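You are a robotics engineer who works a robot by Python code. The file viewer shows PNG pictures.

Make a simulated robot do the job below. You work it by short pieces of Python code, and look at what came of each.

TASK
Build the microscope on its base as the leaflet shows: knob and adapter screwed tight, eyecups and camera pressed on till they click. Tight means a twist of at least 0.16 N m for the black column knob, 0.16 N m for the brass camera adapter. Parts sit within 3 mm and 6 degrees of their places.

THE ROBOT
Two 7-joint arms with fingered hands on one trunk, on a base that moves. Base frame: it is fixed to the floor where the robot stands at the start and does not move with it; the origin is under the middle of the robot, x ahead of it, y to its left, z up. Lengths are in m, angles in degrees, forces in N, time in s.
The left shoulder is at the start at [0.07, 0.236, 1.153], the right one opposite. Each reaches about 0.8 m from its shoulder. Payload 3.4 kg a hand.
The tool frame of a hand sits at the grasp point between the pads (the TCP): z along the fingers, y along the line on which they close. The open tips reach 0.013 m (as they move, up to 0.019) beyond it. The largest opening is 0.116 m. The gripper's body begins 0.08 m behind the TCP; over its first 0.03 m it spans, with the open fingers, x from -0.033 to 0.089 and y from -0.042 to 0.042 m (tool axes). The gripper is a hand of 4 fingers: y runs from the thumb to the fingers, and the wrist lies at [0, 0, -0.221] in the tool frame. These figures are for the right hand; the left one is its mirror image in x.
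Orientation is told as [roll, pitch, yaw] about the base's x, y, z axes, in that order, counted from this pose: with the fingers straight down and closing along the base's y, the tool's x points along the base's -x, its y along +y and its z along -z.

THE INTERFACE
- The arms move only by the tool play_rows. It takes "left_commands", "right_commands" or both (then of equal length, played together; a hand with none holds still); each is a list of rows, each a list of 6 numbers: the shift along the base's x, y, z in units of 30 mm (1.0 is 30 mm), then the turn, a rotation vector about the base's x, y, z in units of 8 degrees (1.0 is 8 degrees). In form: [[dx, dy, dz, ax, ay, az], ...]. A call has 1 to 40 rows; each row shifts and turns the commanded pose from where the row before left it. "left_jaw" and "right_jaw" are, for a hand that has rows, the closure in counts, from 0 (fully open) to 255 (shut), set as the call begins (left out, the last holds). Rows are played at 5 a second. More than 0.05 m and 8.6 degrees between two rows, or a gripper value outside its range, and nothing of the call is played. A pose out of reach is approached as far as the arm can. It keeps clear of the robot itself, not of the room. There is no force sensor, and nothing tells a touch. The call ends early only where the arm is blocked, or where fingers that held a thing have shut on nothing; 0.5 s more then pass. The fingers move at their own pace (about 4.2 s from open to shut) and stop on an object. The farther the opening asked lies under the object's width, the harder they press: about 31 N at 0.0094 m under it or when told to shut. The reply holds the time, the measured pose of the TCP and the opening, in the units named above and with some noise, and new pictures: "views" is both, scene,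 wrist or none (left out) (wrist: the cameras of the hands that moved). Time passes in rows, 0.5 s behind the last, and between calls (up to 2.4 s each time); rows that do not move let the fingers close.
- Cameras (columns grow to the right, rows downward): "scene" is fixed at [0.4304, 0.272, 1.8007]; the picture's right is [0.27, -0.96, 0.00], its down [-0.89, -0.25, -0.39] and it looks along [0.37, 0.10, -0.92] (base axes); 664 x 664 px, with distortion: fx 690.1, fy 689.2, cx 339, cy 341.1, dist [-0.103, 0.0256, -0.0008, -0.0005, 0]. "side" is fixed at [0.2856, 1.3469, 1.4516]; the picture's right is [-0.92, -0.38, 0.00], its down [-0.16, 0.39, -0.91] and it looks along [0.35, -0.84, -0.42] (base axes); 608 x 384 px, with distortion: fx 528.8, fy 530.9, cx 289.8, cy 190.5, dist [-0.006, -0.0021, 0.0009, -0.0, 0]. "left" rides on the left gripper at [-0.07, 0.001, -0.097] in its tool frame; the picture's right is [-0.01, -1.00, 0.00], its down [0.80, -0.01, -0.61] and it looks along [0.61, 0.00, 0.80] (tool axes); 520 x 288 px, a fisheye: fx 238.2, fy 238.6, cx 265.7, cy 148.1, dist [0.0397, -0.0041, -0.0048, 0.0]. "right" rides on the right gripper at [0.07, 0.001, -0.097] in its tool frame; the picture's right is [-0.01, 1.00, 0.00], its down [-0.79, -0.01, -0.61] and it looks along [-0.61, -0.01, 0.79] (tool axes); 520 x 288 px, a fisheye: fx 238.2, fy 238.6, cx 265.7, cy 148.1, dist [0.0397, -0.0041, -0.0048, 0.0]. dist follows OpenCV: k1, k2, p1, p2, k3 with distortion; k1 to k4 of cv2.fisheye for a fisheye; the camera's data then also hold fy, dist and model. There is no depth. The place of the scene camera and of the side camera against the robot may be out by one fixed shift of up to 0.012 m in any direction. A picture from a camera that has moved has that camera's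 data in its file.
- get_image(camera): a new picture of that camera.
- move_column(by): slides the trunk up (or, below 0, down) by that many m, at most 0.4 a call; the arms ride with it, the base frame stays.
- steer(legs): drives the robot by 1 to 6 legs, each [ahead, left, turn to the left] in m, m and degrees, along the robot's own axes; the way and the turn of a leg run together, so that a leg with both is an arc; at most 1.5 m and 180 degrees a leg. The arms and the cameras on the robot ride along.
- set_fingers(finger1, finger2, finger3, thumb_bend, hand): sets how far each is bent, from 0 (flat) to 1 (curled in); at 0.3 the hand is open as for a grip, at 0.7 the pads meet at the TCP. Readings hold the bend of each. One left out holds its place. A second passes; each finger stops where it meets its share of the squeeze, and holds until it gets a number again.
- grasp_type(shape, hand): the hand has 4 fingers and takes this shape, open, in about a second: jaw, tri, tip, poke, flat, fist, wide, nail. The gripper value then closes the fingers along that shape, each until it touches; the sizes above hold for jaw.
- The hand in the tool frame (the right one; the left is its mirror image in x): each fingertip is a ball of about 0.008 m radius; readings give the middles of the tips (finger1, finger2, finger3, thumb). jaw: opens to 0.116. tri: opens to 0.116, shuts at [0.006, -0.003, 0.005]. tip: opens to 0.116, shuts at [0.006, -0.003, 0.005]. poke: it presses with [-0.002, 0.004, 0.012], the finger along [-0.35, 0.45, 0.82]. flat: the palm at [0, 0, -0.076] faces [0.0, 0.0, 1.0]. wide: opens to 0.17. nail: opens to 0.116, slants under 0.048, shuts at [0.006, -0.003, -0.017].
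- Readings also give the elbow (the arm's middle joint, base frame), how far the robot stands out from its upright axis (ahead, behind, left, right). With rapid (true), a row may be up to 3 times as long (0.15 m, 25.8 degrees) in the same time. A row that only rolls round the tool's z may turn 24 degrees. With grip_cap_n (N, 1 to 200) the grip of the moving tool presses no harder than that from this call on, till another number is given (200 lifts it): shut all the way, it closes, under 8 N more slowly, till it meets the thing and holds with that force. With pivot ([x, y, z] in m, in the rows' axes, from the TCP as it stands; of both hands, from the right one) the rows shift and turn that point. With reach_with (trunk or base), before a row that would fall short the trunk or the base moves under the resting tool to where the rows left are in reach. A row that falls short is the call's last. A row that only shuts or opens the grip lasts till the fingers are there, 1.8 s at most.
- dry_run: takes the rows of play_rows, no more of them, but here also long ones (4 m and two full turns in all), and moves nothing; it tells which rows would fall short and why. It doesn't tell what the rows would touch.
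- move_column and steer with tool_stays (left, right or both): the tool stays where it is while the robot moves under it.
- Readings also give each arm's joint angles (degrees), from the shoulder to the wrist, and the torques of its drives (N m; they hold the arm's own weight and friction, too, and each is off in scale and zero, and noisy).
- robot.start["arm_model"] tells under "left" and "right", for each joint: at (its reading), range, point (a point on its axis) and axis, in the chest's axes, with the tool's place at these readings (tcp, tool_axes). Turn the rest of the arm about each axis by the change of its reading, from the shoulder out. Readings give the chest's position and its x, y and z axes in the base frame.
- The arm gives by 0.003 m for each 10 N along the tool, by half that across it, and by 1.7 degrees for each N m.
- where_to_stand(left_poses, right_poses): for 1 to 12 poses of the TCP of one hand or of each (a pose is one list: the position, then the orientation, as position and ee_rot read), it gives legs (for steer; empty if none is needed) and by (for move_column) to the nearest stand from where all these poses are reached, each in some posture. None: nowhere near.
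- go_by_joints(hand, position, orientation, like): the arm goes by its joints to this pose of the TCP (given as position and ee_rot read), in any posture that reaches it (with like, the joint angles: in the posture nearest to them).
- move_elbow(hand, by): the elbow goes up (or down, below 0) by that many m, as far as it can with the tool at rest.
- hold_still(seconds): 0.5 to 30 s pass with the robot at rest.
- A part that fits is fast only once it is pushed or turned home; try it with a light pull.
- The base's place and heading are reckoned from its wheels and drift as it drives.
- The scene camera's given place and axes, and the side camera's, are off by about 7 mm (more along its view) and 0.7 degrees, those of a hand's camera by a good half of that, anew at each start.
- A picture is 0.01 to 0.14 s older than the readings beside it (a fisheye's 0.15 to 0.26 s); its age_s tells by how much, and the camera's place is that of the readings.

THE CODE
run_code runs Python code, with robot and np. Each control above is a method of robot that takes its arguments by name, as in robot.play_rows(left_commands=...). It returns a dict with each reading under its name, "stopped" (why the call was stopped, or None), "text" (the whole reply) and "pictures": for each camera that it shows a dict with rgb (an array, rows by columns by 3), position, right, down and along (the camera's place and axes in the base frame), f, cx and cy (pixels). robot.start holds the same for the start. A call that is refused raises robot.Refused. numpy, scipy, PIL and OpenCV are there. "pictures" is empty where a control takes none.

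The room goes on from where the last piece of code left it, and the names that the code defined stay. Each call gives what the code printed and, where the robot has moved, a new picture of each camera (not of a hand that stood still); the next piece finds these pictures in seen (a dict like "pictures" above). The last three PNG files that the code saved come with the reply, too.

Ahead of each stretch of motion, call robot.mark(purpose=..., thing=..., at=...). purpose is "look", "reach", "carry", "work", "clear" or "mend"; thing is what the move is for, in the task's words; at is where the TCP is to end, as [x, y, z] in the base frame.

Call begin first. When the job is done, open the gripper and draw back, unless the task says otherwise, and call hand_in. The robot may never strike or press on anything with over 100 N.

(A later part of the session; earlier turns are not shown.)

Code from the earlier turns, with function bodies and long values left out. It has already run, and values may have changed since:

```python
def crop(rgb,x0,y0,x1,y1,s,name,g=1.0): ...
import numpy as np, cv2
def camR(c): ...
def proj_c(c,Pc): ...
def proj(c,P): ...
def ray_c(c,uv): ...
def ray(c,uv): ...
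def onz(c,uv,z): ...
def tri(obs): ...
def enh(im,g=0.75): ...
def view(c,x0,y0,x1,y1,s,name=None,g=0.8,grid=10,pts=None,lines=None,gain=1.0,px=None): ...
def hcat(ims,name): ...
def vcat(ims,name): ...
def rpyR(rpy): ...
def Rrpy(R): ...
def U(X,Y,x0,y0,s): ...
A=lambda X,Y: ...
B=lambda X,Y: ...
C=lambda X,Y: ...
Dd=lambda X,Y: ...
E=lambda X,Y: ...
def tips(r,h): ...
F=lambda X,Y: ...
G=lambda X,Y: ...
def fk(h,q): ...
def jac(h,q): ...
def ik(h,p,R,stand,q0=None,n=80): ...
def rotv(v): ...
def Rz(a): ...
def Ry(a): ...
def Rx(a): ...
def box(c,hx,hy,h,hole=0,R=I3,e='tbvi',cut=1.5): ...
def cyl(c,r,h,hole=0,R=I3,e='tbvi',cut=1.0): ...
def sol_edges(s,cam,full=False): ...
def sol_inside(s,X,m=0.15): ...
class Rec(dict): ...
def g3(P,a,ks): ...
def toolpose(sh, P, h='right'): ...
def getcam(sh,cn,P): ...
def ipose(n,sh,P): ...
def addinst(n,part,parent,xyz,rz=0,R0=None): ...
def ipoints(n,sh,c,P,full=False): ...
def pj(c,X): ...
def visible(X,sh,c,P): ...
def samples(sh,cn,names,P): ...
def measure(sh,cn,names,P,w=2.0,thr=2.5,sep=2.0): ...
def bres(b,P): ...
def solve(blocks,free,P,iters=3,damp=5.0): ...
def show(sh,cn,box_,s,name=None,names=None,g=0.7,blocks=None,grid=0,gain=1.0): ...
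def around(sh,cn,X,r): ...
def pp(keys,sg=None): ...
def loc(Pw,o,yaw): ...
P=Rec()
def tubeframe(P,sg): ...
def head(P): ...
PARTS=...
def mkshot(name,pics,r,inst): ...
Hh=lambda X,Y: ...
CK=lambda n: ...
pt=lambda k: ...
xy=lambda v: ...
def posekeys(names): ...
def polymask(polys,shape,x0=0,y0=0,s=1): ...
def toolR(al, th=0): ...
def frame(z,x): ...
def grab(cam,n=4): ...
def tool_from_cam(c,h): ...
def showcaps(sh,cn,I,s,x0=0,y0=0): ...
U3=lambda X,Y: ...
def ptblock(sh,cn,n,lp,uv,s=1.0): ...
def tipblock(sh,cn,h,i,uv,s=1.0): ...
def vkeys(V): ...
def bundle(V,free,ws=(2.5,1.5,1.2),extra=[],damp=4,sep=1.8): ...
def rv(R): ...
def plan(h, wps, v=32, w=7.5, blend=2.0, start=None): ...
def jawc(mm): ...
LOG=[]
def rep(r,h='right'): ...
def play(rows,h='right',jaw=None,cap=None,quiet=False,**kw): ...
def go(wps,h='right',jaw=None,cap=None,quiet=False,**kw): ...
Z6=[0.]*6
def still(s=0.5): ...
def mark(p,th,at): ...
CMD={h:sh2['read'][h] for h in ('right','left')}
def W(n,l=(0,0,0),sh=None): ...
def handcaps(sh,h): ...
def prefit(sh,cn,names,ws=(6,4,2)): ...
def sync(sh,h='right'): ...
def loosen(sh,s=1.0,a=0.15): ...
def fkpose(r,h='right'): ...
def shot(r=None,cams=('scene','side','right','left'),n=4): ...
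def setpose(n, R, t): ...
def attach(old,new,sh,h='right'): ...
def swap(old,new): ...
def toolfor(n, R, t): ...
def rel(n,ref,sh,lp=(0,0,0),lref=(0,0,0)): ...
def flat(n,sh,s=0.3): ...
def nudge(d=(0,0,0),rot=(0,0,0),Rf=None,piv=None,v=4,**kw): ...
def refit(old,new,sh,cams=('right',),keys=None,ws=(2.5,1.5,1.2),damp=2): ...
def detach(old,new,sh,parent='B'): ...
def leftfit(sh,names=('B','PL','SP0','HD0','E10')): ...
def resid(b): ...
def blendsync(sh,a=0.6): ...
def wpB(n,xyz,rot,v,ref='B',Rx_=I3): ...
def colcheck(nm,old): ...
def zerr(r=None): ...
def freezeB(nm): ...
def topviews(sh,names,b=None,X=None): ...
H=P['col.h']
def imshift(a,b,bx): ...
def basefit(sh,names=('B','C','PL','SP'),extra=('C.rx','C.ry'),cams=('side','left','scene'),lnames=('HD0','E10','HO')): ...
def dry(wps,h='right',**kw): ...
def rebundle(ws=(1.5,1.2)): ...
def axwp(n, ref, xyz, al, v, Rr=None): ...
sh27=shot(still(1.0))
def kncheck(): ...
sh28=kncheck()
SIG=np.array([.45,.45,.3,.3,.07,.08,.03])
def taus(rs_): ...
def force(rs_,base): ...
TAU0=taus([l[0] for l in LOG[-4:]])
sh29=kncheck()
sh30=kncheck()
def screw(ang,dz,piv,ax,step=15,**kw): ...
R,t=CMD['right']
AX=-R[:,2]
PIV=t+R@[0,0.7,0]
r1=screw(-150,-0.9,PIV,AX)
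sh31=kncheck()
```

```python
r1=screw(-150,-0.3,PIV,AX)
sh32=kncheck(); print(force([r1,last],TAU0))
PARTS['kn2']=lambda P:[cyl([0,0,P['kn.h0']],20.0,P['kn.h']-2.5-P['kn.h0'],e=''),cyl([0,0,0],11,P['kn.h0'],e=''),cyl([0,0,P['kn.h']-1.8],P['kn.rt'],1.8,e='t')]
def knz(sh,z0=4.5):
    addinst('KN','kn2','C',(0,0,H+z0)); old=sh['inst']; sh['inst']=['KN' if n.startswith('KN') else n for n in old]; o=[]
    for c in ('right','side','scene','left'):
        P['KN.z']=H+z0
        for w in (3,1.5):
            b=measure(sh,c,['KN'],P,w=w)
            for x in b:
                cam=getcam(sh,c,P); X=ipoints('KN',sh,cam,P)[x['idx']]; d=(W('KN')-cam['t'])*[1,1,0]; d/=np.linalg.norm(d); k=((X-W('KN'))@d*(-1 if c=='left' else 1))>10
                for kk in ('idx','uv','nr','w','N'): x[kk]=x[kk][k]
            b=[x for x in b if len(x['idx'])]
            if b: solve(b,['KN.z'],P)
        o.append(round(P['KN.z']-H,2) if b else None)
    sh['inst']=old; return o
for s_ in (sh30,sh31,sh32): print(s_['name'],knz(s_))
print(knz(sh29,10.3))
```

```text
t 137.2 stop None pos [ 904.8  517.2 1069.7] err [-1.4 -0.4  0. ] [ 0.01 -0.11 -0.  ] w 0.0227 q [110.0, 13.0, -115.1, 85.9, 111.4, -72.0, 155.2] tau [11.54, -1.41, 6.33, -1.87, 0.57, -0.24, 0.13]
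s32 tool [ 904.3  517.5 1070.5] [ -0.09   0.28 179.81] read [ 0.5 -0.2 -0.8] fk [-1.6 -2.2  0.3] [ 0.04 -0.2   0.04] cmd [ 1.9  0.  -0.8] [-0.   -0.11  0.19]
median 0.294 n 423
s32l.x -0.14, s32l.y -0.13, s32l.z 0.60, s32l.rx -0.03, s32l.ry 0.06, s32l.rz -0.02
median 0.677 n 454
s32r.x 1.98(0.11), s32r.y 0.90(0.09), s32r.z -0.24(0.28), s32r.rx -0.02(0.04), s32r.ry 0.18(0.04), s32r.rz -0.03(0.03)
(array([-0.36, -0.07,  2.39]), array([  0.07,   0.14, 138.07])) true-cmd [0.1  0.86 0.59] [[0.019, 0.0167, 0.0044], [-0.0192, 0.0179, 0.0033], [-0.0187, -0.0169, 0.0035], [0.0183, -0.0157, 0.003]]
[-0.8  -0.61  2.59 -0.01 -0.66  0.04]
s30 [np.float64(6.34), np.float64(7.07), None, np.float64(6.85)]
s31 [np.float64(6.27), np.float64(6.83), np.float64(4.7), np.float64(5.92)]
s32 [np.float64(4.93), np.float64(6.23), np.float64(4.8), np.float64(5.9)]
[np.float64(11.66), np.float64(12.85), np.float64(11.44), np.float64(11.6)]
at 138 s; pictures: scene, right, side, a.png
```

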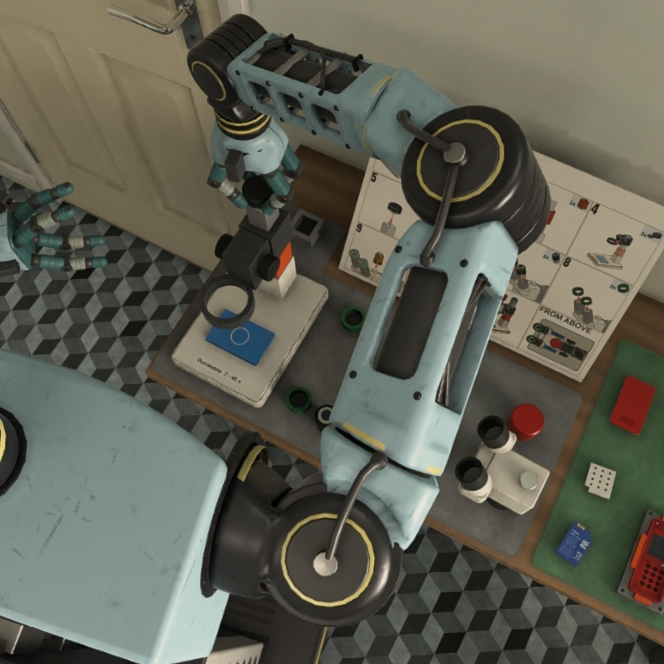

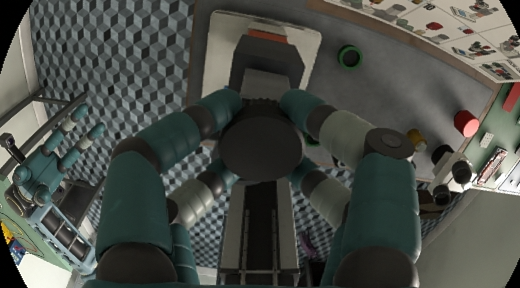

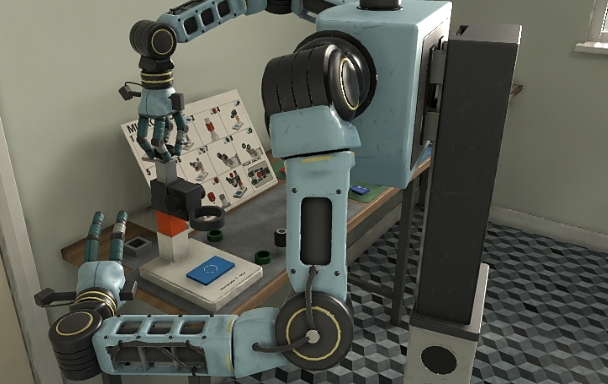

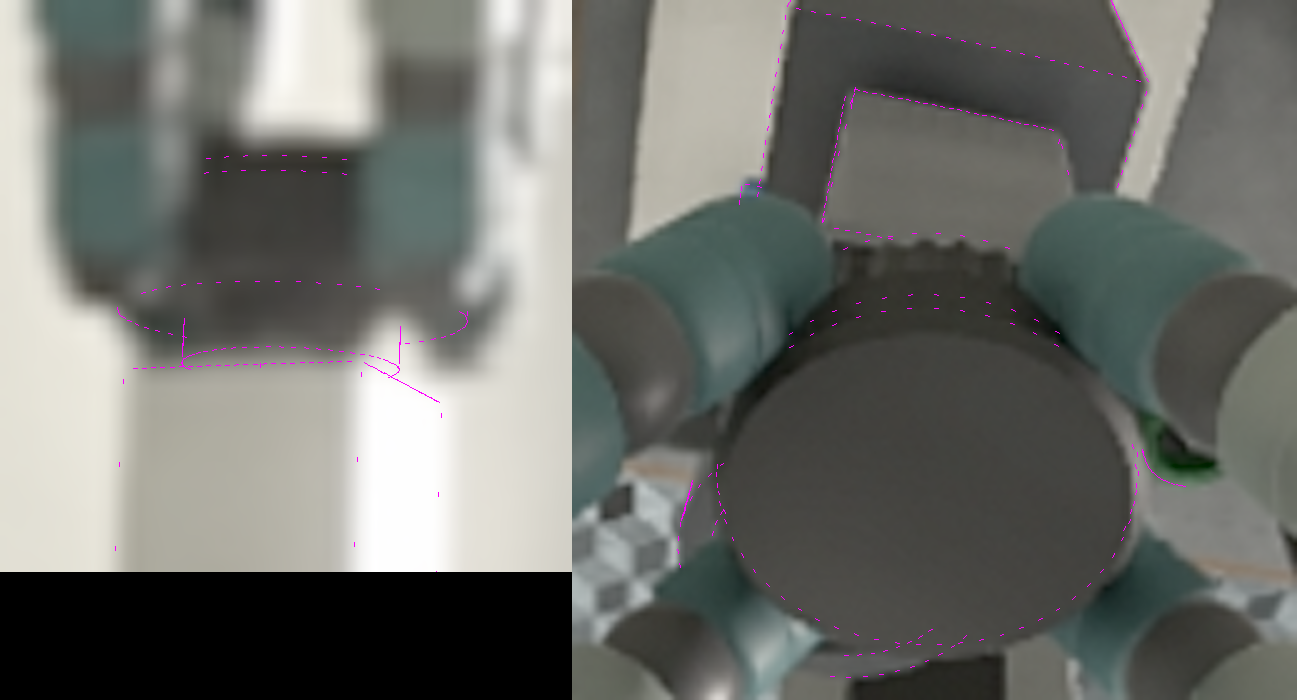

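```python
def rollrows(ang,ax,step=22):
    n=max(2,int(np.ceil(abs(ang)/step))+1); w=np.ones(n); w[0]=w[-1]=0.5; w=w/w.sum()
    return [[0.,0.,0.]+[float(v) for v in ax*ang*x/8] for x in w]
def windback(ang,newt,opening=38):
    R,t=CMD['right']; rows=rollrows(ang,-R[:,2]); d=(np.array(newt)-t)/30/len(rows)
    rows=[Z6]+[[float(v) for v in d]+r_[3:] for r_ in rows]
    try: return play(rows,jaw=jawc(opening),quiet=True)
    except robot.Refused as e:
        print('refused',str(e)[:100]); return play(rows,jaw=jawc(opening),rapid=True,quiet=True)
PIV=PIV.copy(); ZK=CMD['right'][1][2]+1.8
r0=windback(300,[PIV[0],PIV[1],ZK]); rep(r0)
sh33=shot(last); leftfit(sh33,('B','PL','HD0','HO','SP','CAR'))
X=W('C',(0,0,H+14)); show(sh33,'left',around(sh33,'left',X,22),13,names=[],g=0.6).rotate(90,expand=True).save('b.png')
play([Z6],jaw=255,cap=8); print(last['right_fingertips'])
for i in range(2):
    r1=screw(-150,-0.5,CMD['right'][1],AX)
    if r1['right_joint torques'][6]>0.22: break
sh34=kncheck(); print(force([r1,last],TAU0),knz(sh33),knz(sh34))
```

```text
t 142.1 stop None pos [ 904.9  515.6 1070.3] err [-1.3 -1.3 -1.2] [ 0.03 -0.01  0.2 ] w 0.0377 q [97.1, 16.9, -98.8, 85.8, 96.9, -83.5, -142.4] tau [13.69, -1.13, 6.6, -1.76, 0.14, -0.03, 0.04]
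s33 tool [ 905.6  517.3 1070.4] [ -0.45   0.1  120.2 ] read [-0.7 -1.7 -0.1] fk [-2.6 -2.4  1.7] [ 0.06 -0.07  0.05] cmd [ 0.6 -0.4  1.1] [-0.06  0.05 -0.2 ]
median 0.32 n 421
s33l.x -0.24, s33l.y -0.26, s33l.z 0.70, s33l.rx -0.03, s33l.ry 0.06, s33l.rz -0.04
t 143.4 stop None pos [ 905.4  517.9 1069.5] err [-0.8  1.  -2. ] [0.11 0.04 0.1 ] w 0.023 q [97.1, 16.9, -98.9, 85.8, 96.9, -83.4, -142.2] tau [13.69, -0.46, 7.08, -1.62, -0.1, -0.17, 0.1]
[[0.0192, 0.02, 0.0039], [-0.019, 0.0194, 0.0044], [-0.0192, -0.0181, 0.0051], [0.019, -0.0191, 0.0041]]
t 146.2 stop None pos [ 905.   516.8 1069.2] err [-1.2 -0.1 -1.8] [-0.37  0.09 -0.1 ] w 0.0235 q [101.5, 15.8, -104.3, 85.7, 101.5, -80.0, 7.4] tau [13.66, -0.76, 7.21, -0.79, 0.61, 0.04, 0.12]
t 149.7 stop None pos [ 905.1  516.9 1069.8] err [-1.1  0.  -0.7] [-0.09 -0.01  0.3 ] w 0.0229 q [109.7, 13.1, -114.8, 85.9, 111.3, -72.3, 154.8] tau [15.45, 0.04, 7.95, -3.67, 0.1, -0.14, 0.1]
s34 tool [ 904.6  518.  1070.2] [  -0.05    0.28 -179.79] read [ 0.3 -0.9 -0.1] fk [-1.4 -2.8  1.4] [ 0.03 -0.1   0.01] cmd [ 1.6 -1.1  0.3] [ 0.03 -0.1  -0.21]
median 0.262 n 420
s34l.x -0.18, s34l.y -0.12, s34l.z 0.50, s34l.rx -0.03, s34l.ry 0.05, s34l.rz -0.01
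median 0.613 n 462
s34r.x 1.31(0.11), s34r.y 0.74(0.09), s34r.z 0.55(0.27), s34r.rx 0.01(0.03), s34r.ry 0.22(0.04), s34r.rz -0.11(0.03)
(array([-0.83,  0.12,  2.9 ]), array([  0.1 ,   0.18, 138.38])) true-cmd [-0.31  1.86  0.29] [[0.0184, 0.0185, 0.0042], [-0.0189, 0.0182, 0.0041], [-0.0188, -0.0184, 0.0045], [0.0189, -0.0181, 0.004]]
[-3.3   0.21 -4.6  -0.07 -0.72  0.03] [np.float64(3.87), np.float64(5.89), None, np.float64(5.98)] [np.float64(4.45), np.float64(5.66), np.float64(5.86), np.float64(5.82)]
at 150 s; pictures: scene, side, b.png, a.png
```

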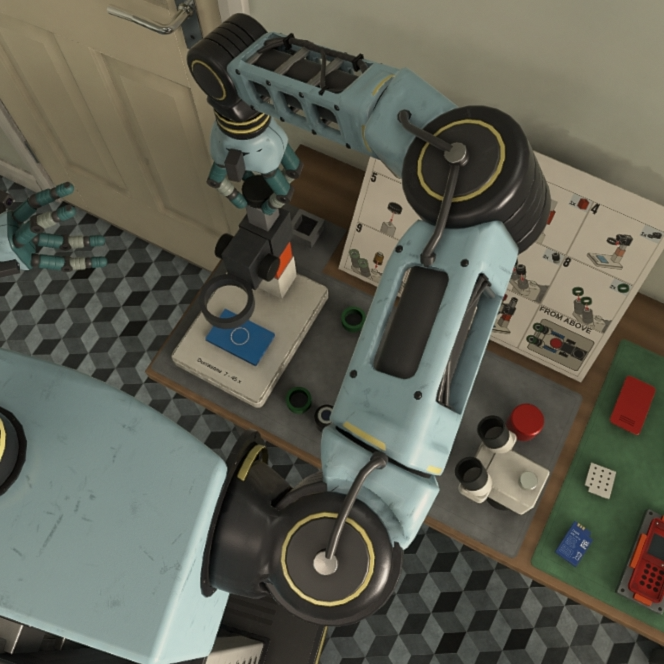

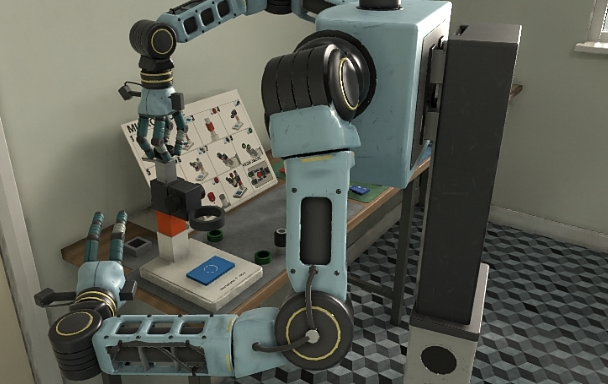

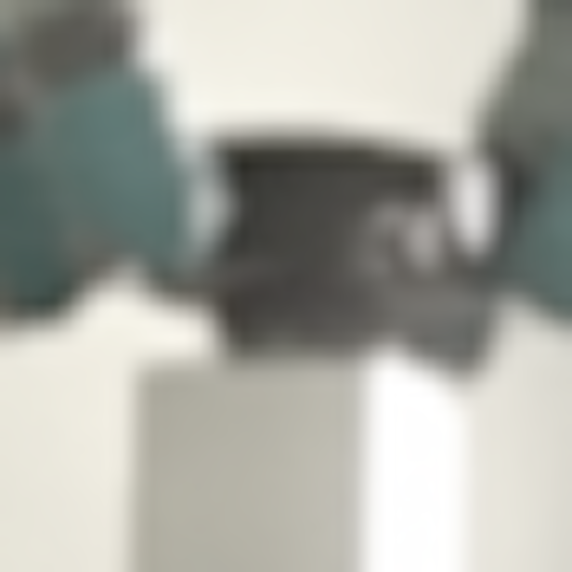

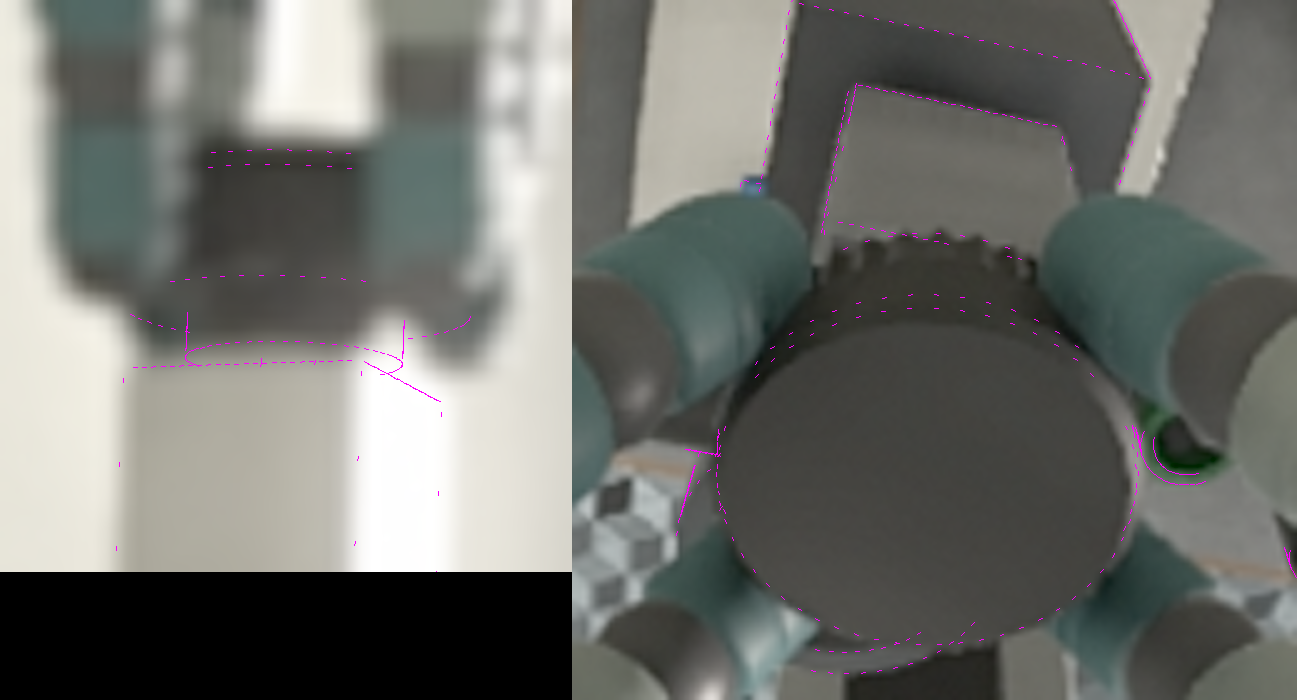

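```python
def colz(sh):
    old=sh['inst']; sh['inst']=[n for n in old if not n.startswith('KN')]; z0=P['C.z']; c0=P['CAR.z']; o=[]
    for c in ('left','side','scene'):
        bundle([(sh,c,['CAR'])],['CAR.z'],ws=(3,1.5)); o.append(round(P['CAR.z']-c0,2)); P['CAR.z']=c0
    sh['inst']=old; return o
print(colz(sh32),colz(sh33),colz(sh34))
X=W('C',(0,0,H+8)); hcat([show(s_,'left',around(sh33,'left',X,18),10,names=[],g=0.6).rotate(90,expand=True) for s_ in (sh27,sh32,sh33,sh34)],'c.png')
R,t=CMD['right']; r1=go([(t+[0,0,-2.6],None,1.3)],blend=1); print(force([r1],TAU0))
ZK-=2.6
r0=windback(300,[PIV[0],PIV[1],ZK]); rep(r0)
sh35=shot(last); leftfit(sh35,('B','PL','HD0','HO','SP')); print(knz(sh35,3),colz(sh35))
hcat([show(s_,'left',around(sh33,'left',X,22),10,names=[],g=0.6).rotate(90,expand=True) for s_ in (sh33,sh35)]+[show(sh35,'side',around(sh35,'side',X,18),12,names=[],g=0.6)],'b.png');
```

```text
median 0.383 n 131
median 0.591 n 245
median 0.672 n 374
median 0.385 n 130
median 0.621 n 244
median 0.747 n 365
median 0.336 n 127
median 0.588 n 245
median 0.749 n 375
[np.float64(-0.09), np.float64(0.26), np.float64(-0.79)] [np.float64(-0.12), np.float64(0.28), np.float64(-0.55)] [np.float64(-0.06), np.float64(0.25), np.float64(-0.34)]
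t 151.7 stop None pos [ 905.6  516.6 1069.5] err [-0.6 -0.3  1.6] [-0.09 -0.01  0.2 ] w 0.0229 q [109.5, 13.1, -114.8, 85.6, 111.2, -72.2, 154.8] tau [13.98, 0.04, 6.76, -3.07, -0.01, -0.09, 0.07]
[-3.39  0.48 -0.95 -0.1  -0.65 -0.01]
t 156.2 stop None pos [ 904.7  516.5 1069.1] err [-1.5 -0.4  0.2] [-0.11  0.03  0.4 ] w 0.0399 q [97.0, 16.9, -98.5, 85.9, 96.7, -83.9, -142.4] tau [13.2, -0.17, 7.01, -0.96, 0.01, -0.13, 0.03]
s35 tool [ 905.1  516.8 1069.8] [ -0.31   0.17 120.4 ] read [-0.4 -0.3 -0.7] fk [-2.3 -1.1  1. ] [ 0.03 -0.17 -0.  ] cmd [ 1.1  0.1 -0.9] [ 0.08 -0.04 -0.4 ]
median 0.255 n 292
s35l.x -0.45, s35l.y -0.16, s35l.z 0.49, s35l.rx -0.03, s35l.ry 0.01, s35l.rz -0.03
median 0.499 n 136
median 0.632 n 243
median 0.769 n 369
[np.float64(3.09), np.float64(4.76), None, np.float64(4.88)] [np.float64(-0.19), np.float64(0.26), np.float64(-0.42)]
at 156 s; pictures: scene, right, side, c.png, b.png
```

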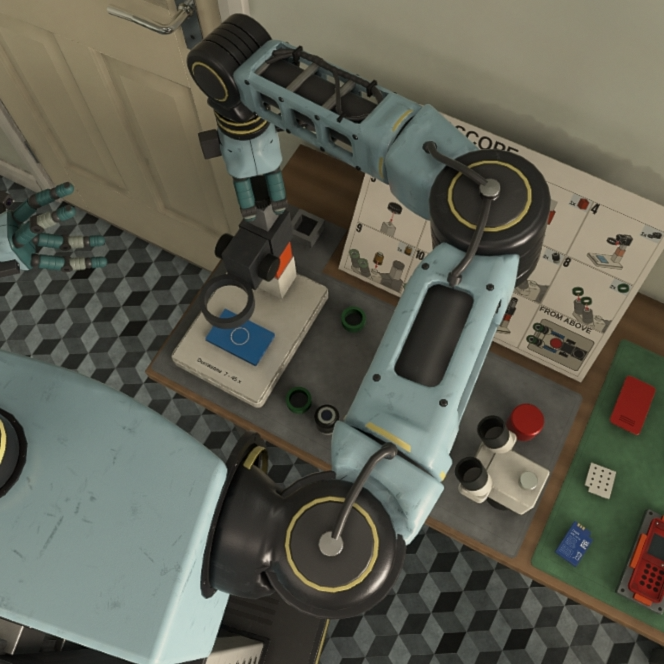

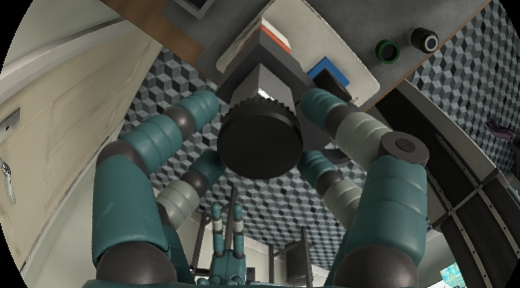

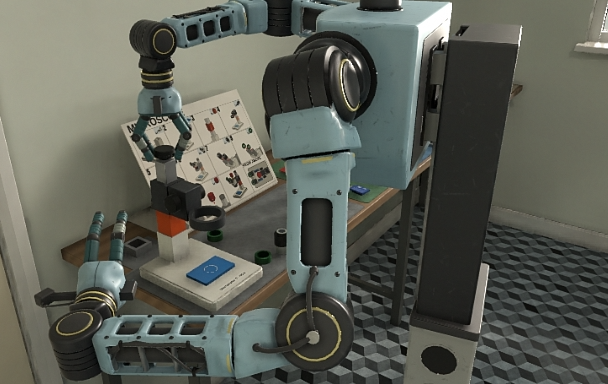

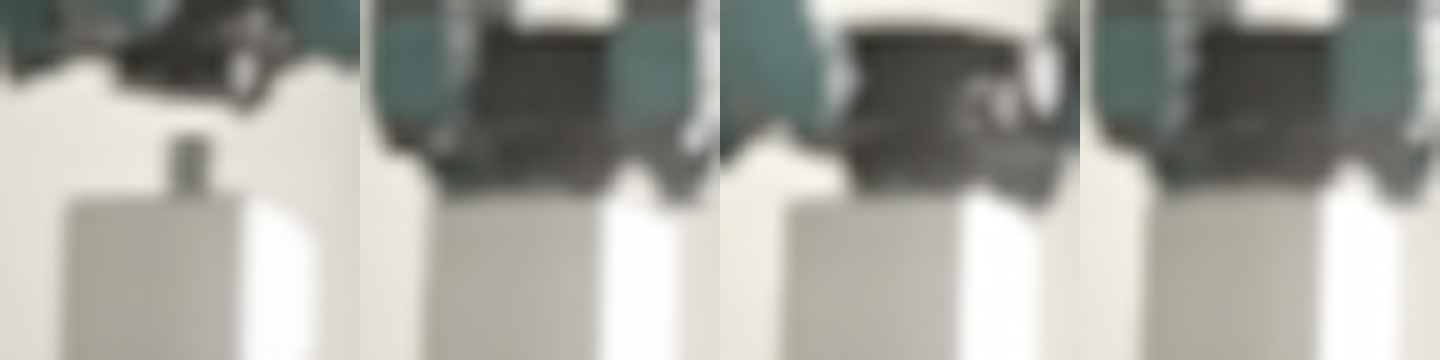

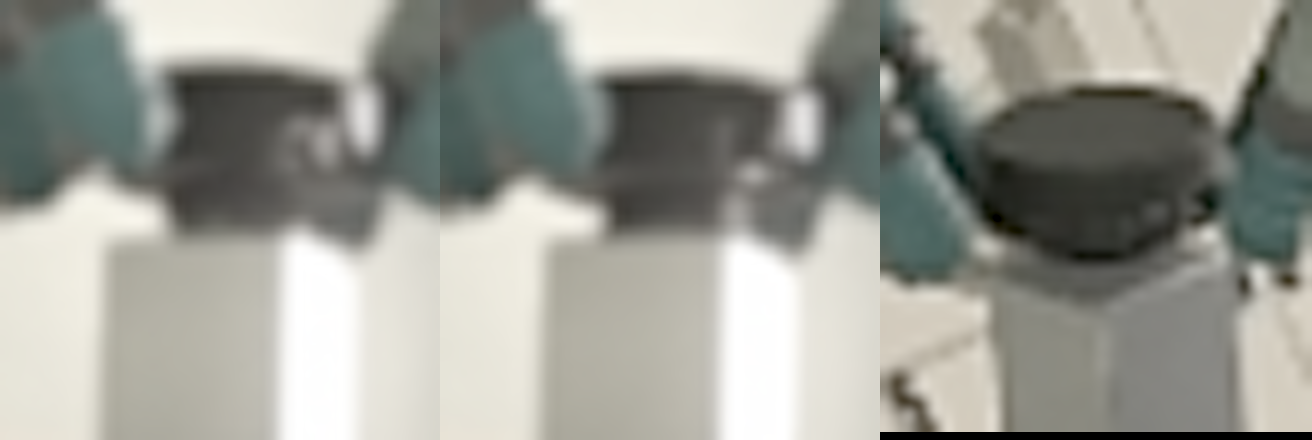

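```python
def stroke(cap=8,thr=0.21,dzs=(-1.3,-1.0),ang=-150):
    play([Z6],jaw=255,cap=cap,quiet=True); done=0
    for dz in dzs:
        r1=screw(ang,dz,CMD['right'][1],AX); done+=ang
        if r1['right_joint torques'][6]>thr: return True,done
    return False,done
tight,done=stroke()
if not tight:
    ZK-=0.9; windback(300,[PIV[0],PIV[1],ZK])
    sh36=shot(last); leftfit(sh36,('B','PL','HD0','HO','SP')); print(knz(sh36,3))
    tight,done=stroke()
print(tight,done)
sh37=kncheck(); print(last['right_joint torques'],knz(sh37,2))
```

```text
t 160.3 stop None pos [ 905.5  516.  1067.8] err [-0.7 -0.9  0.2] [-0.4   0.45  0.2 ] w 0.0231 q [100.7, 15.9, -103.8, 85.4, 101.1, -80.4, 6.9] tau [13.01, -0.02, 6.96, -1.16, 0.31, -0.24, 0.15]
t 163.0 stop None pos [ 904.2  516.7 1068.2] err [-2.  -0.2  1.6] [ 0.21 -0.21  0.  ] w 0.024 q [109.6, 13.5, -114.9, 86.4, 110.7, -71.8, 155.4] tau [14.29, 0.78, 7.26, -2.69, 0.06, -0.1, 0.11]
s36 tool [ 906.4  517.1 1070.6] [ -0.41   0.04 120.5 ] read [ 0.1 -0.6 -0.5] fk [-3.7 -1.8 -0. ] [ 0.04 -0.1  -0.02] cmd [-0.2 -0.2 -2.6] [-0.09 -0.01 -0.5 ]
median 0.265 n 292
s36l.x -0.38, s36l.y -0.25, s36l.z 0.47, s36l.rx -0.04, s36l.ry 0.00, s36l.rz -0.03
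[np.float64(1.93), np.float64(3.82), np.float64(3.31), np.float64(3.85)]
t 172.0 stop None pos [ 905.7  517.8 1069.3] err [-0.5  0.9  2.6] [-0.36  0.31  0.4 ] w 0.0247 q [101.1, 15.8, -104.0, 85.6, 101.3, -80.3, 7.0] tau [13.18, 0.05, 6.99, -1.38, 0.25, -0.29, 0.14]
t 174.7 stop None pos [ 906.3  517.  1067.3] err [0.1 0.1 1.6] [ 0.21 -0.01  0.2 ] w 0.0247 q [108.9, 13.7, -114.2, 86.0, 110.4, -72.3, 154.9] tau [13.01, -0.34, 6.7, -2.79, 0.13, -0.23, 0.13]
False -300
s37 tool [ 906.1  517.  1068.1] [  -0.3     0.32 -179.7 ] read [ 0.4 -0.  -0.7] fk [-2.6 -2.3  0.3] [ 0.13 -0.21 -0.06] cmd [ 0.2 -0.1 -2.4] [-0.21 -0.07 -0.3 ]
median 0.311 n 419
s37l.x -0.24, s37l.y -0.12, s37l.z 0.68, s37l.rx -0.03, s37l.ry 0.06, s37l.rz -0.04
median 0.639 n 465
s37r.x 0.63(0.11), s37r.y 0.74(0.09), s37r.z 0.54(0.25), s37r.rx 0.06(0.03), s37r.ry 0.18(0.04), s37r.rz -0.06(0.03)
(array([ 0.15, -0.59,  0.79]), array([  0.24,  -0.19, 138.51])) true-cmd [0.46 0.86 2.99] [[0.0187, 0.0174, 0.0037], [-0.0189, 0.0192, 0.0037], [-0.019, -0.0187, 0.0037], [0.0188, -0.0169, 0.0041]]
[13.14, 0.15, 6.4, -2.81, -0.03, -0.1, 0.09] [np.float64(1.63), np.float64(3.08), np.float64(1.97), np.float64(2.85)]
at 175 s; pictures: scene, right, side, a.png
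```

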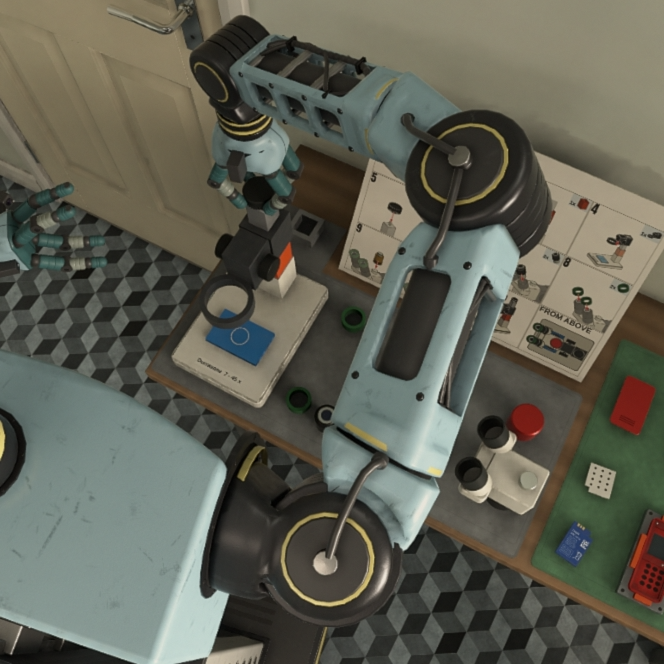

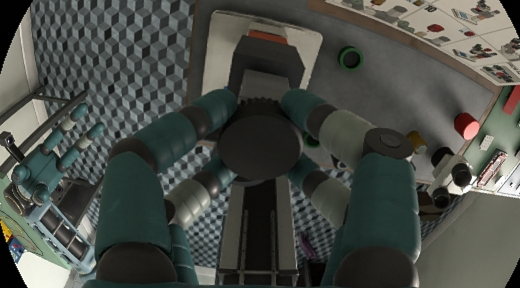

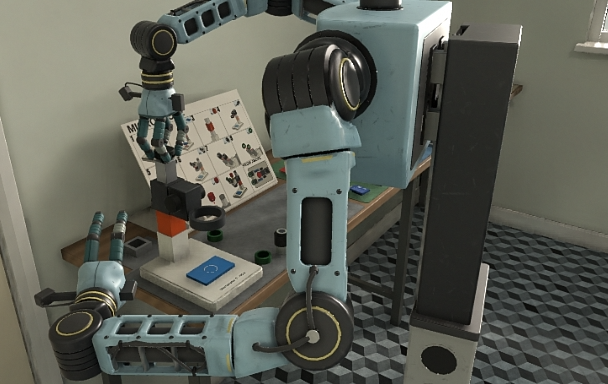

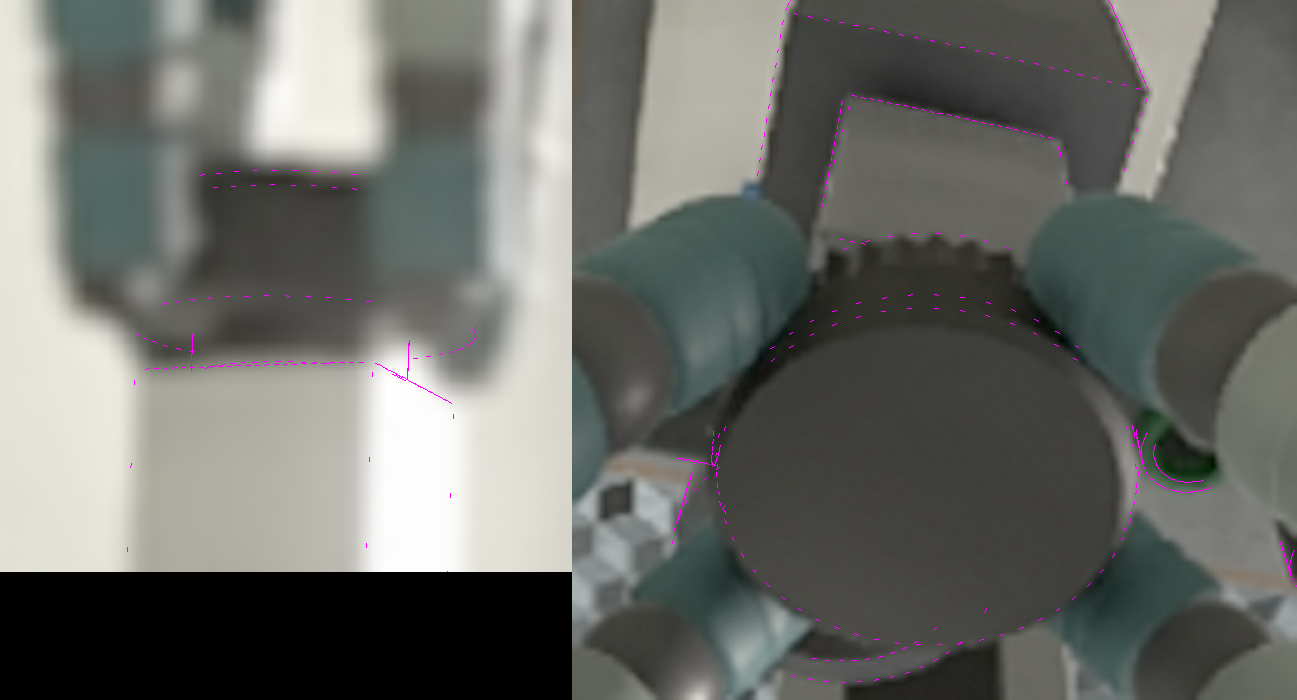

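```python
sync(sh37); R,t=CMD['right']; PIV=W('C',(0,0,H+17.8)); AX=-R[:,2]
CMDR=R
windback(300,PIV); rep(last)
sh38=shot(last); leftfit(sh38,('B','PL','HD0','HO','SP')); print(knz(sh38,2))
print('free J7',np.mean([l[0]['right_joint torques'][6] for l in LOG[:45]]),np.std([l[0]['right_joint torques'][6] for l in LOG[:45]]))
tight,done=stroke(dzs=(-0.9,-0.4,-0.4,-0.4),ang=-75,thr=0.19)
print(tight,done)
sh39=kncheck(); print(last['right_joint torques'],knz(sh39,2))
```

```text
t 179.6 stop None pos [ 903.7  516.5 1066.5] err [-2.  -1.2 -2.8] [-0.13  0.15  0.16] w 0.0378 q [96.2, 16.9, -98.5, 85.9, 96.4, -83.6, -142.3] tau [13.89, -0.82, 6.87, -1.23, 0.05, -0.04, 0.04]
s38 tool [ 904.1  517.  1067.4] [ -0.13  -0.12 120.38] read [-0.4 -0.5 -0.9] fk [-2.8 -1.1  0.8] [ 0.03 -0.06 -0.05] cmd [1.6 0.7 1.9] [ 0.18 -0.09 -0.15]
median 0.295 n 293
s38l.x -0.46, s38l.y -0.25, s38l.z 0.48, s38l.rx -0.04, s38l.ry 0.00, s38l.rz -0.04
[np.float64(1.69), np.float64(2.97), None, np.float64(2.77)]
free J7 0.068 0.026127890589687234
t 183.2 stop None pos [ 906.   520.2 1066.2] err [ 0.3  2.5 -2.2] [-0.57  0.07 -0.04] w 0.0233 q [97.5, 16.5, -100.0, 85.7, 97.5, -82.6, -67.3] tau [13.19, 0.05, 5.73, -0.95, 0.4, -1.57, 0.11]
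t 185.0 stop None pos [ 907.6  516.3 1065.7] err [ 1.9 -1.4 -2.3] [ 0.32  0.1  -0.24] w 0.0229 q [100.4, 16.6, -103.4, 85.9, 100.8, -79.8, 7.1] tau [11.06, -2.12, 7.43, 1.23, 1.97, -0.6, 0.15]
t 186.7 stop None pos [ 905.2  515.2 1065. ] err [-0.5 -2.5 -2.6] [ 0.12 -0.4  -0.14] w 0.0228 q [103.9, 15.8, -108.1, 86.6, 104.1, -76.3, 81.8] tau [11.87, -2.24, 7.26, -0.35, 1.15, 0.4, 0.24]
True -225
s39 tool [ 905.2  515.3 1065.6] [   0.38    0.59 -104.93] read [ 0.1  0.2 -0.6] fk [-2.4 -3.3  0.9] [ 0.07 -0.12  0.06] cmd [0.5 2.4 2. ] [-0.12  0.37  0.16]
median 0.278 n 424
s39l.x 0.13, s39l.y -0.58, s39l.z 0.59, s39l.rx -0.01, s39l.ry 0.04, s39l.rz -0.01
median 0.686 n 555
s39r.x 0.45(0.09), s39r.y 0.14(0.06), s39r.z 0.76(0.14), s39r.rx 0.00(0.03), s39r.ry 0.08(0.03), s39r.rz -0.01(0.03)
(array([ 1.25, -2.98, -1.55]), array([   0.52,    0.68, -146.66])) true-cmd [-0.02 -2.25 -1.24] [[0.0189, 0.0186, 0.0038], [-0.0194, 0.0118, 0.0054], [-0.0185, -0.016, 0.0037], [0.0188, -0.0218, 0.0034]]
[11.8, -2.86, 7.43, -0.41, 1.16, 0.31, 0.14] [np.float64(0.7), np.float64(1.93), np.float64(1.28), np.float64(2.6)]
at 187 s; pictures: scene, right, side, a.png
```

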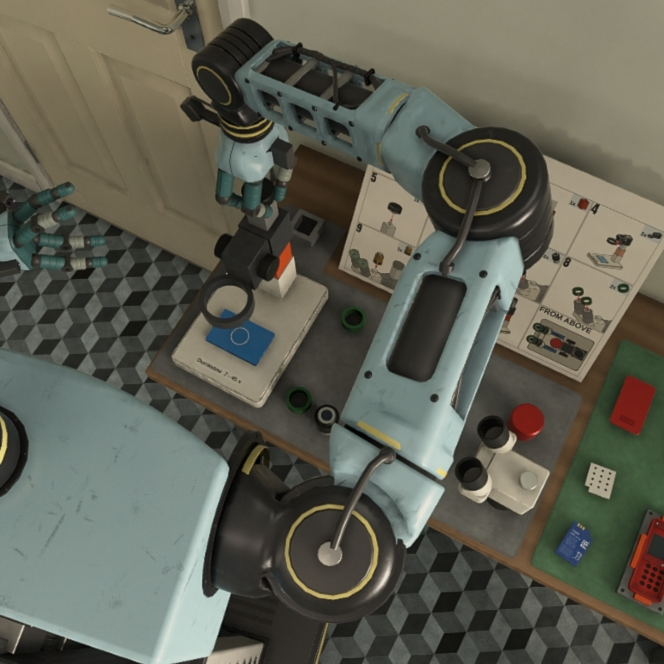

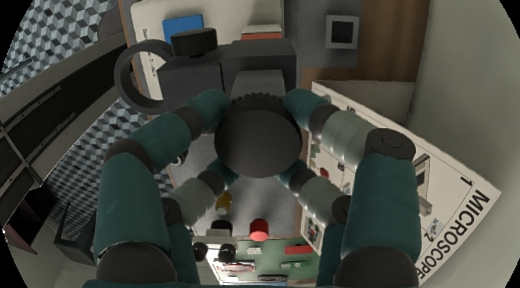

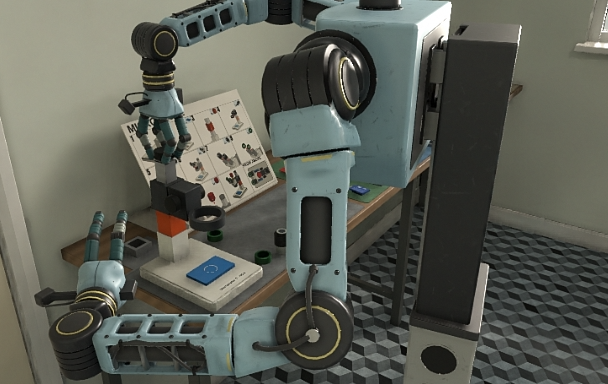

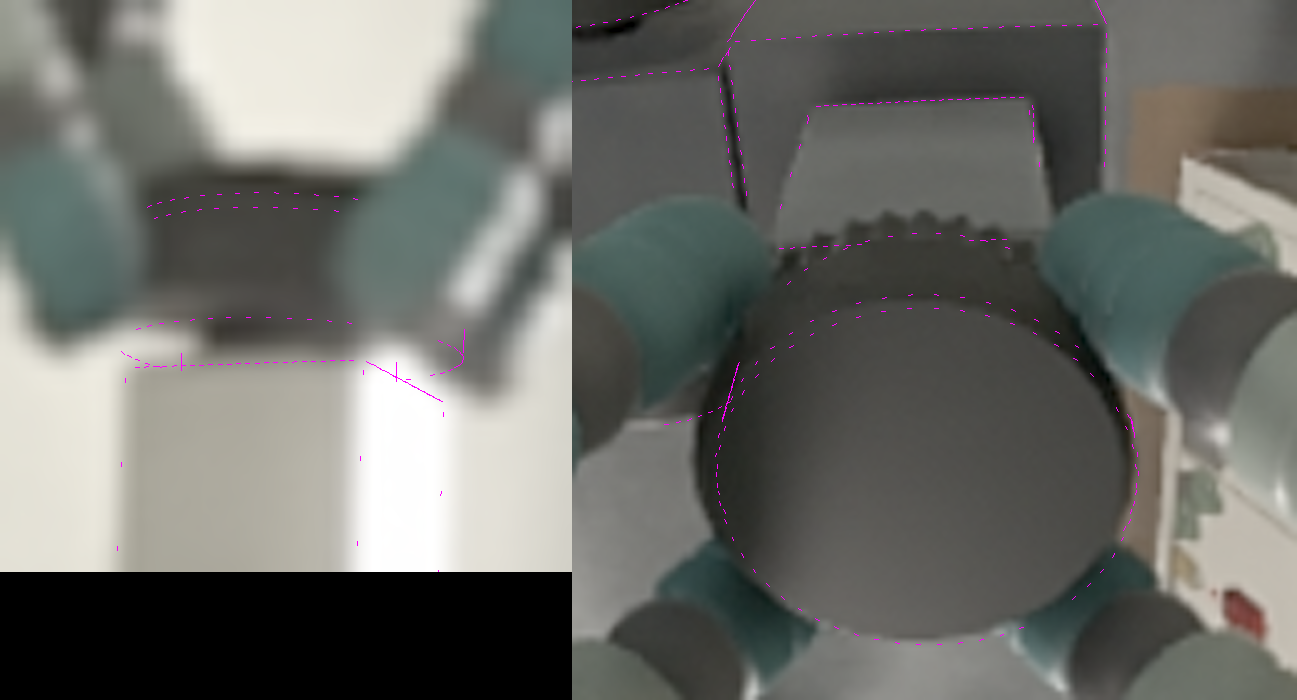

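```python
R,t=CMD['right']
windback(135,W('C',(0,0,H+19))+[0.5,0.5,0.8]); rep(last)
sh40=shot(last); leftfit(sh40,('B','PL','HD0','HO','SP'))
b=basefit(sh40,names=('B','C','PL','SP','CAR'),extra=['C.rx','C.ry']+CK('CAR'),lnames=('HD0','HO'))
sh40['skip']={('right','C'):('0t0','0t1','0t2','0t3')}
b,s=bundle([(sh40,'right',['C','CAR','PL','HO','U10','E10','SP','U20','HD0','CM0'])],CK('s40r'),ws=(3,1.5,1.2),damp=1.0); pp(CK('s40r'),s)
print(knz(sh40,2), (toolpose(sh40,P)[1]-W('C',(0,0,H))).round(2))
X=W('C',(0,0,H+8))
hcat([show(s_,'left',around(sh33,'left',X,22),10,names=[],g=0.6).rotate(90,expand=True) for s_ in (sh38,sh40)]+[show(sh40,'side',around(sh35,'side',X,18),12,names=[],g=0.6)],'b.png');
hcat([show(s_,'right',(205,80,320,190),6,names=[],g=0.5) for s_ in (sh38,sh40)],'a.png');
```

```text
t 190.2 stop None pos [ 904.8  517.8 1070. ] err [-1.4 -0.4 -1.3] [-0.04  0.2  -0.03] w 0.0393 q [98.9, 16.4, -101.2, 85.4, 99.3, -81.7, -52.9] tau [12.9, -0.31, 6.91, -1.49, 0.03, -0.13, 0.03]
s40 tool [ 905.7  518.  1070.3] [ 0.27 -0.15 30.19] read [-0.9 -0.2 -0.3] fk [-2.5 -1.2  0.3] [ 0.15 -0.18  0.06] cmd [0.5 0.2 0.9] [ 0.04 -0.14  0.05]
median 0.275 n 292
s40l.x -0.37, s40l.y -0.25, s40l.z 0.48, s40l.rx -0.04, s40l.ry 0.02, s40l.rz -0.04
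median 0.197 n 98
s40l.x -0.17, s40l.y -0.23, s40l.z 0.39, s40l.rx -0.05, s40l.ry -0.00, s40l.rz -0.03
median 0.36 n 1351
C.rx 0.02(0.09), C.ry -0.28(0.07), CAR.x 0.17(0.16), CAR.y -0.49(0.25), CAR.z 140.92(0.19), CAR.rx -0.35(0.16), CAR.ry -0.65(0.13), CAR.rz -0.11(0.15), B.x 906.76(0.11), B.y 517.37(0.16), B.rz -12.91(0.11), s40l.x -0.25(0.30), s40l.y -0.14(0.36), s40l.z 0.79(0.29), s40l.rx -0.02(0.05), s40l.ry 0.07(0.05), s40l.rz -0.04(0.06)
median 1.034 n 226
s40r.x -0.13(0.15), s40r.y 0.11(0.12), s40r.z -0.42(0.30), s40r.rx 0.01(0.10), s40r.ry -0.05(0.11), s40r.rz -0.39(0.08)
[np.float64(1.27), np.float64(1.81), np.float64(1.97), np.float64(1.99)] [-0.08  0.61 18.45]
at 190 s; pictures: scene, right, side, b.png, a.png
```

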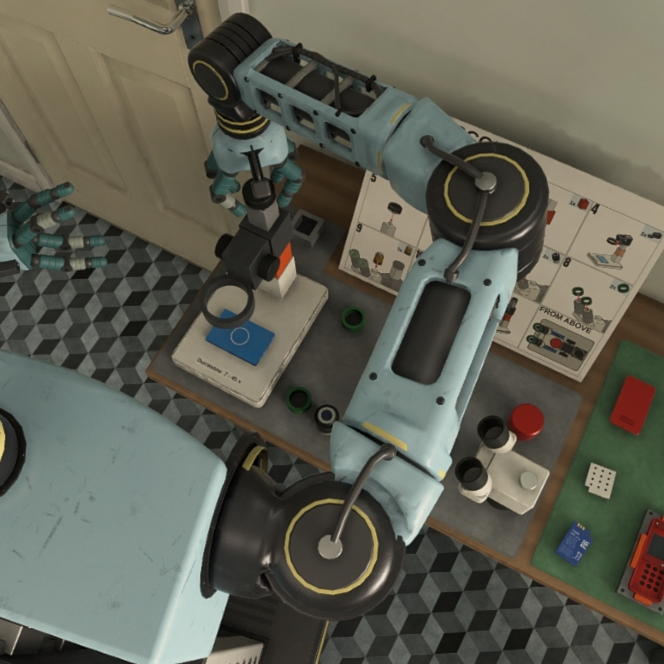

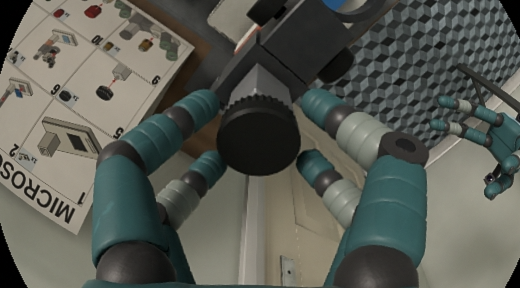

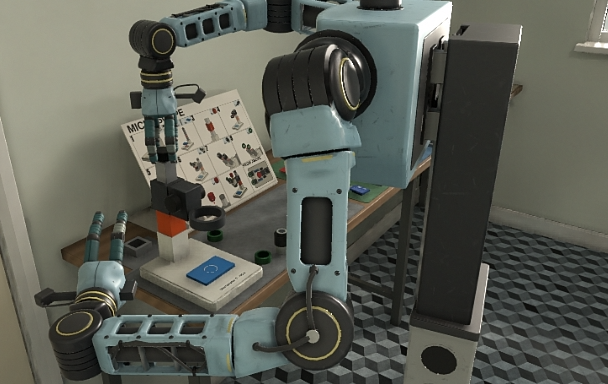

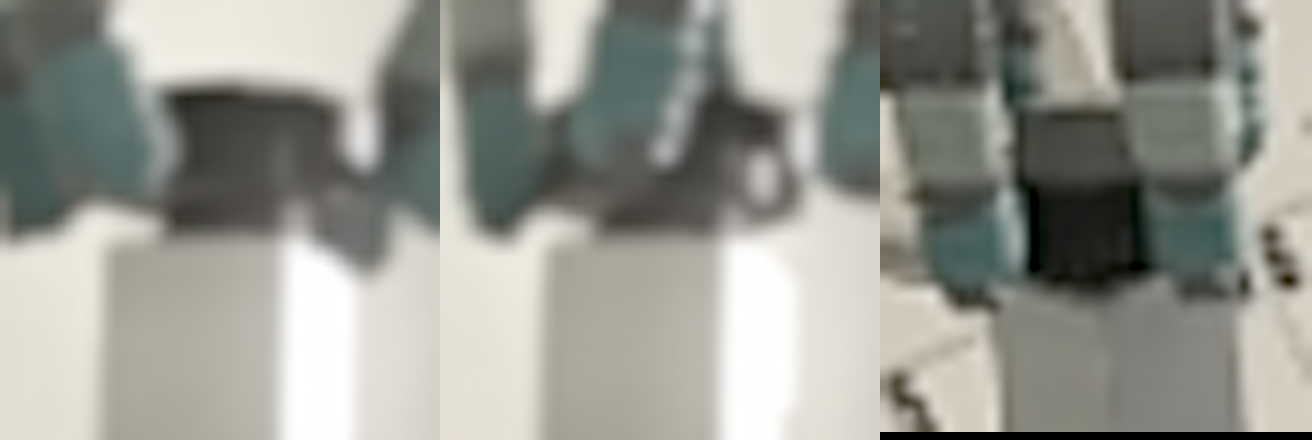

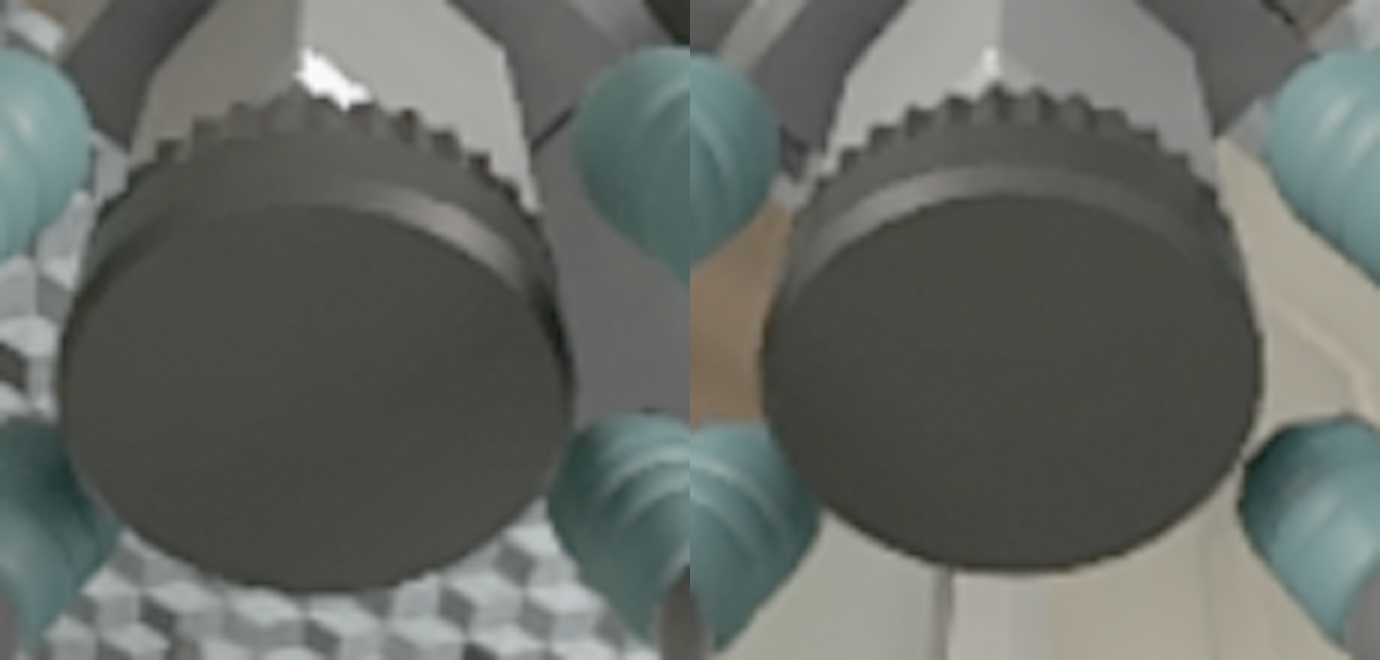

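```python
r1=play([Z6],jaw=255,cap=18); print(last['right_fingertips'])
AX=-CMD['right'][0][:,2]; tot=0
def tighten(step,nmax,thr,dz=-0.1):
    global tot
    for i in range(nmax):
        r1=screw(-step,dz,CMD['right'][1],AX,step=10,quiet=True); tot+=step; tq=r1['right_joint torques']
        print(tot,tq,r1['right_position'],rv(rpyR(r1['right_ee_rot'])@CMD['right'][0].T).round(1),r1['right_joint angles'][6])
        if tq[6]-0.07>thr or abs(tq[4])>1.2 or abs(tq[5])>1.2 or r1['right_joint angles'][6]>165-step: break
tighten(25,8,0.16)
print(last['right_fingertips'])
```

```text
t 191.8 stop None pos [ 905.1  518.3 1070. ] err [-1.1  0.1 -1.3] [-0.09  0.29 -0.13] w 0.024 q [98.8, 16.4, -101.3, 85.4, 99.3, -81.7, -52.8] tau [14.84, -0.36, 8.01, -1.51, 0.05, -0.03, 0.07]
[[0.0195, 0.0172, 0.0042], [-0.0189, 0.0166, 0.0041], [-0.0194, -0.0188, 0.0041], [0.0192, -0.0178, 0.0026]]
25 [14.28, -0.79, 8.36, -1.01, 0.61, -0.14, 0.39] [0.9048, 0.5187, 1.0695] [-0.   0.7  0.5] -28.3
[[0.019, 0.0162, 0.0046], [-0.0189, 0.0166, 0.0041], [-0.0194, -0.0188, 0.0041], [0.0192, -0.0178, 0.0026]]
at 193 s; pictures: scene, right, side
```

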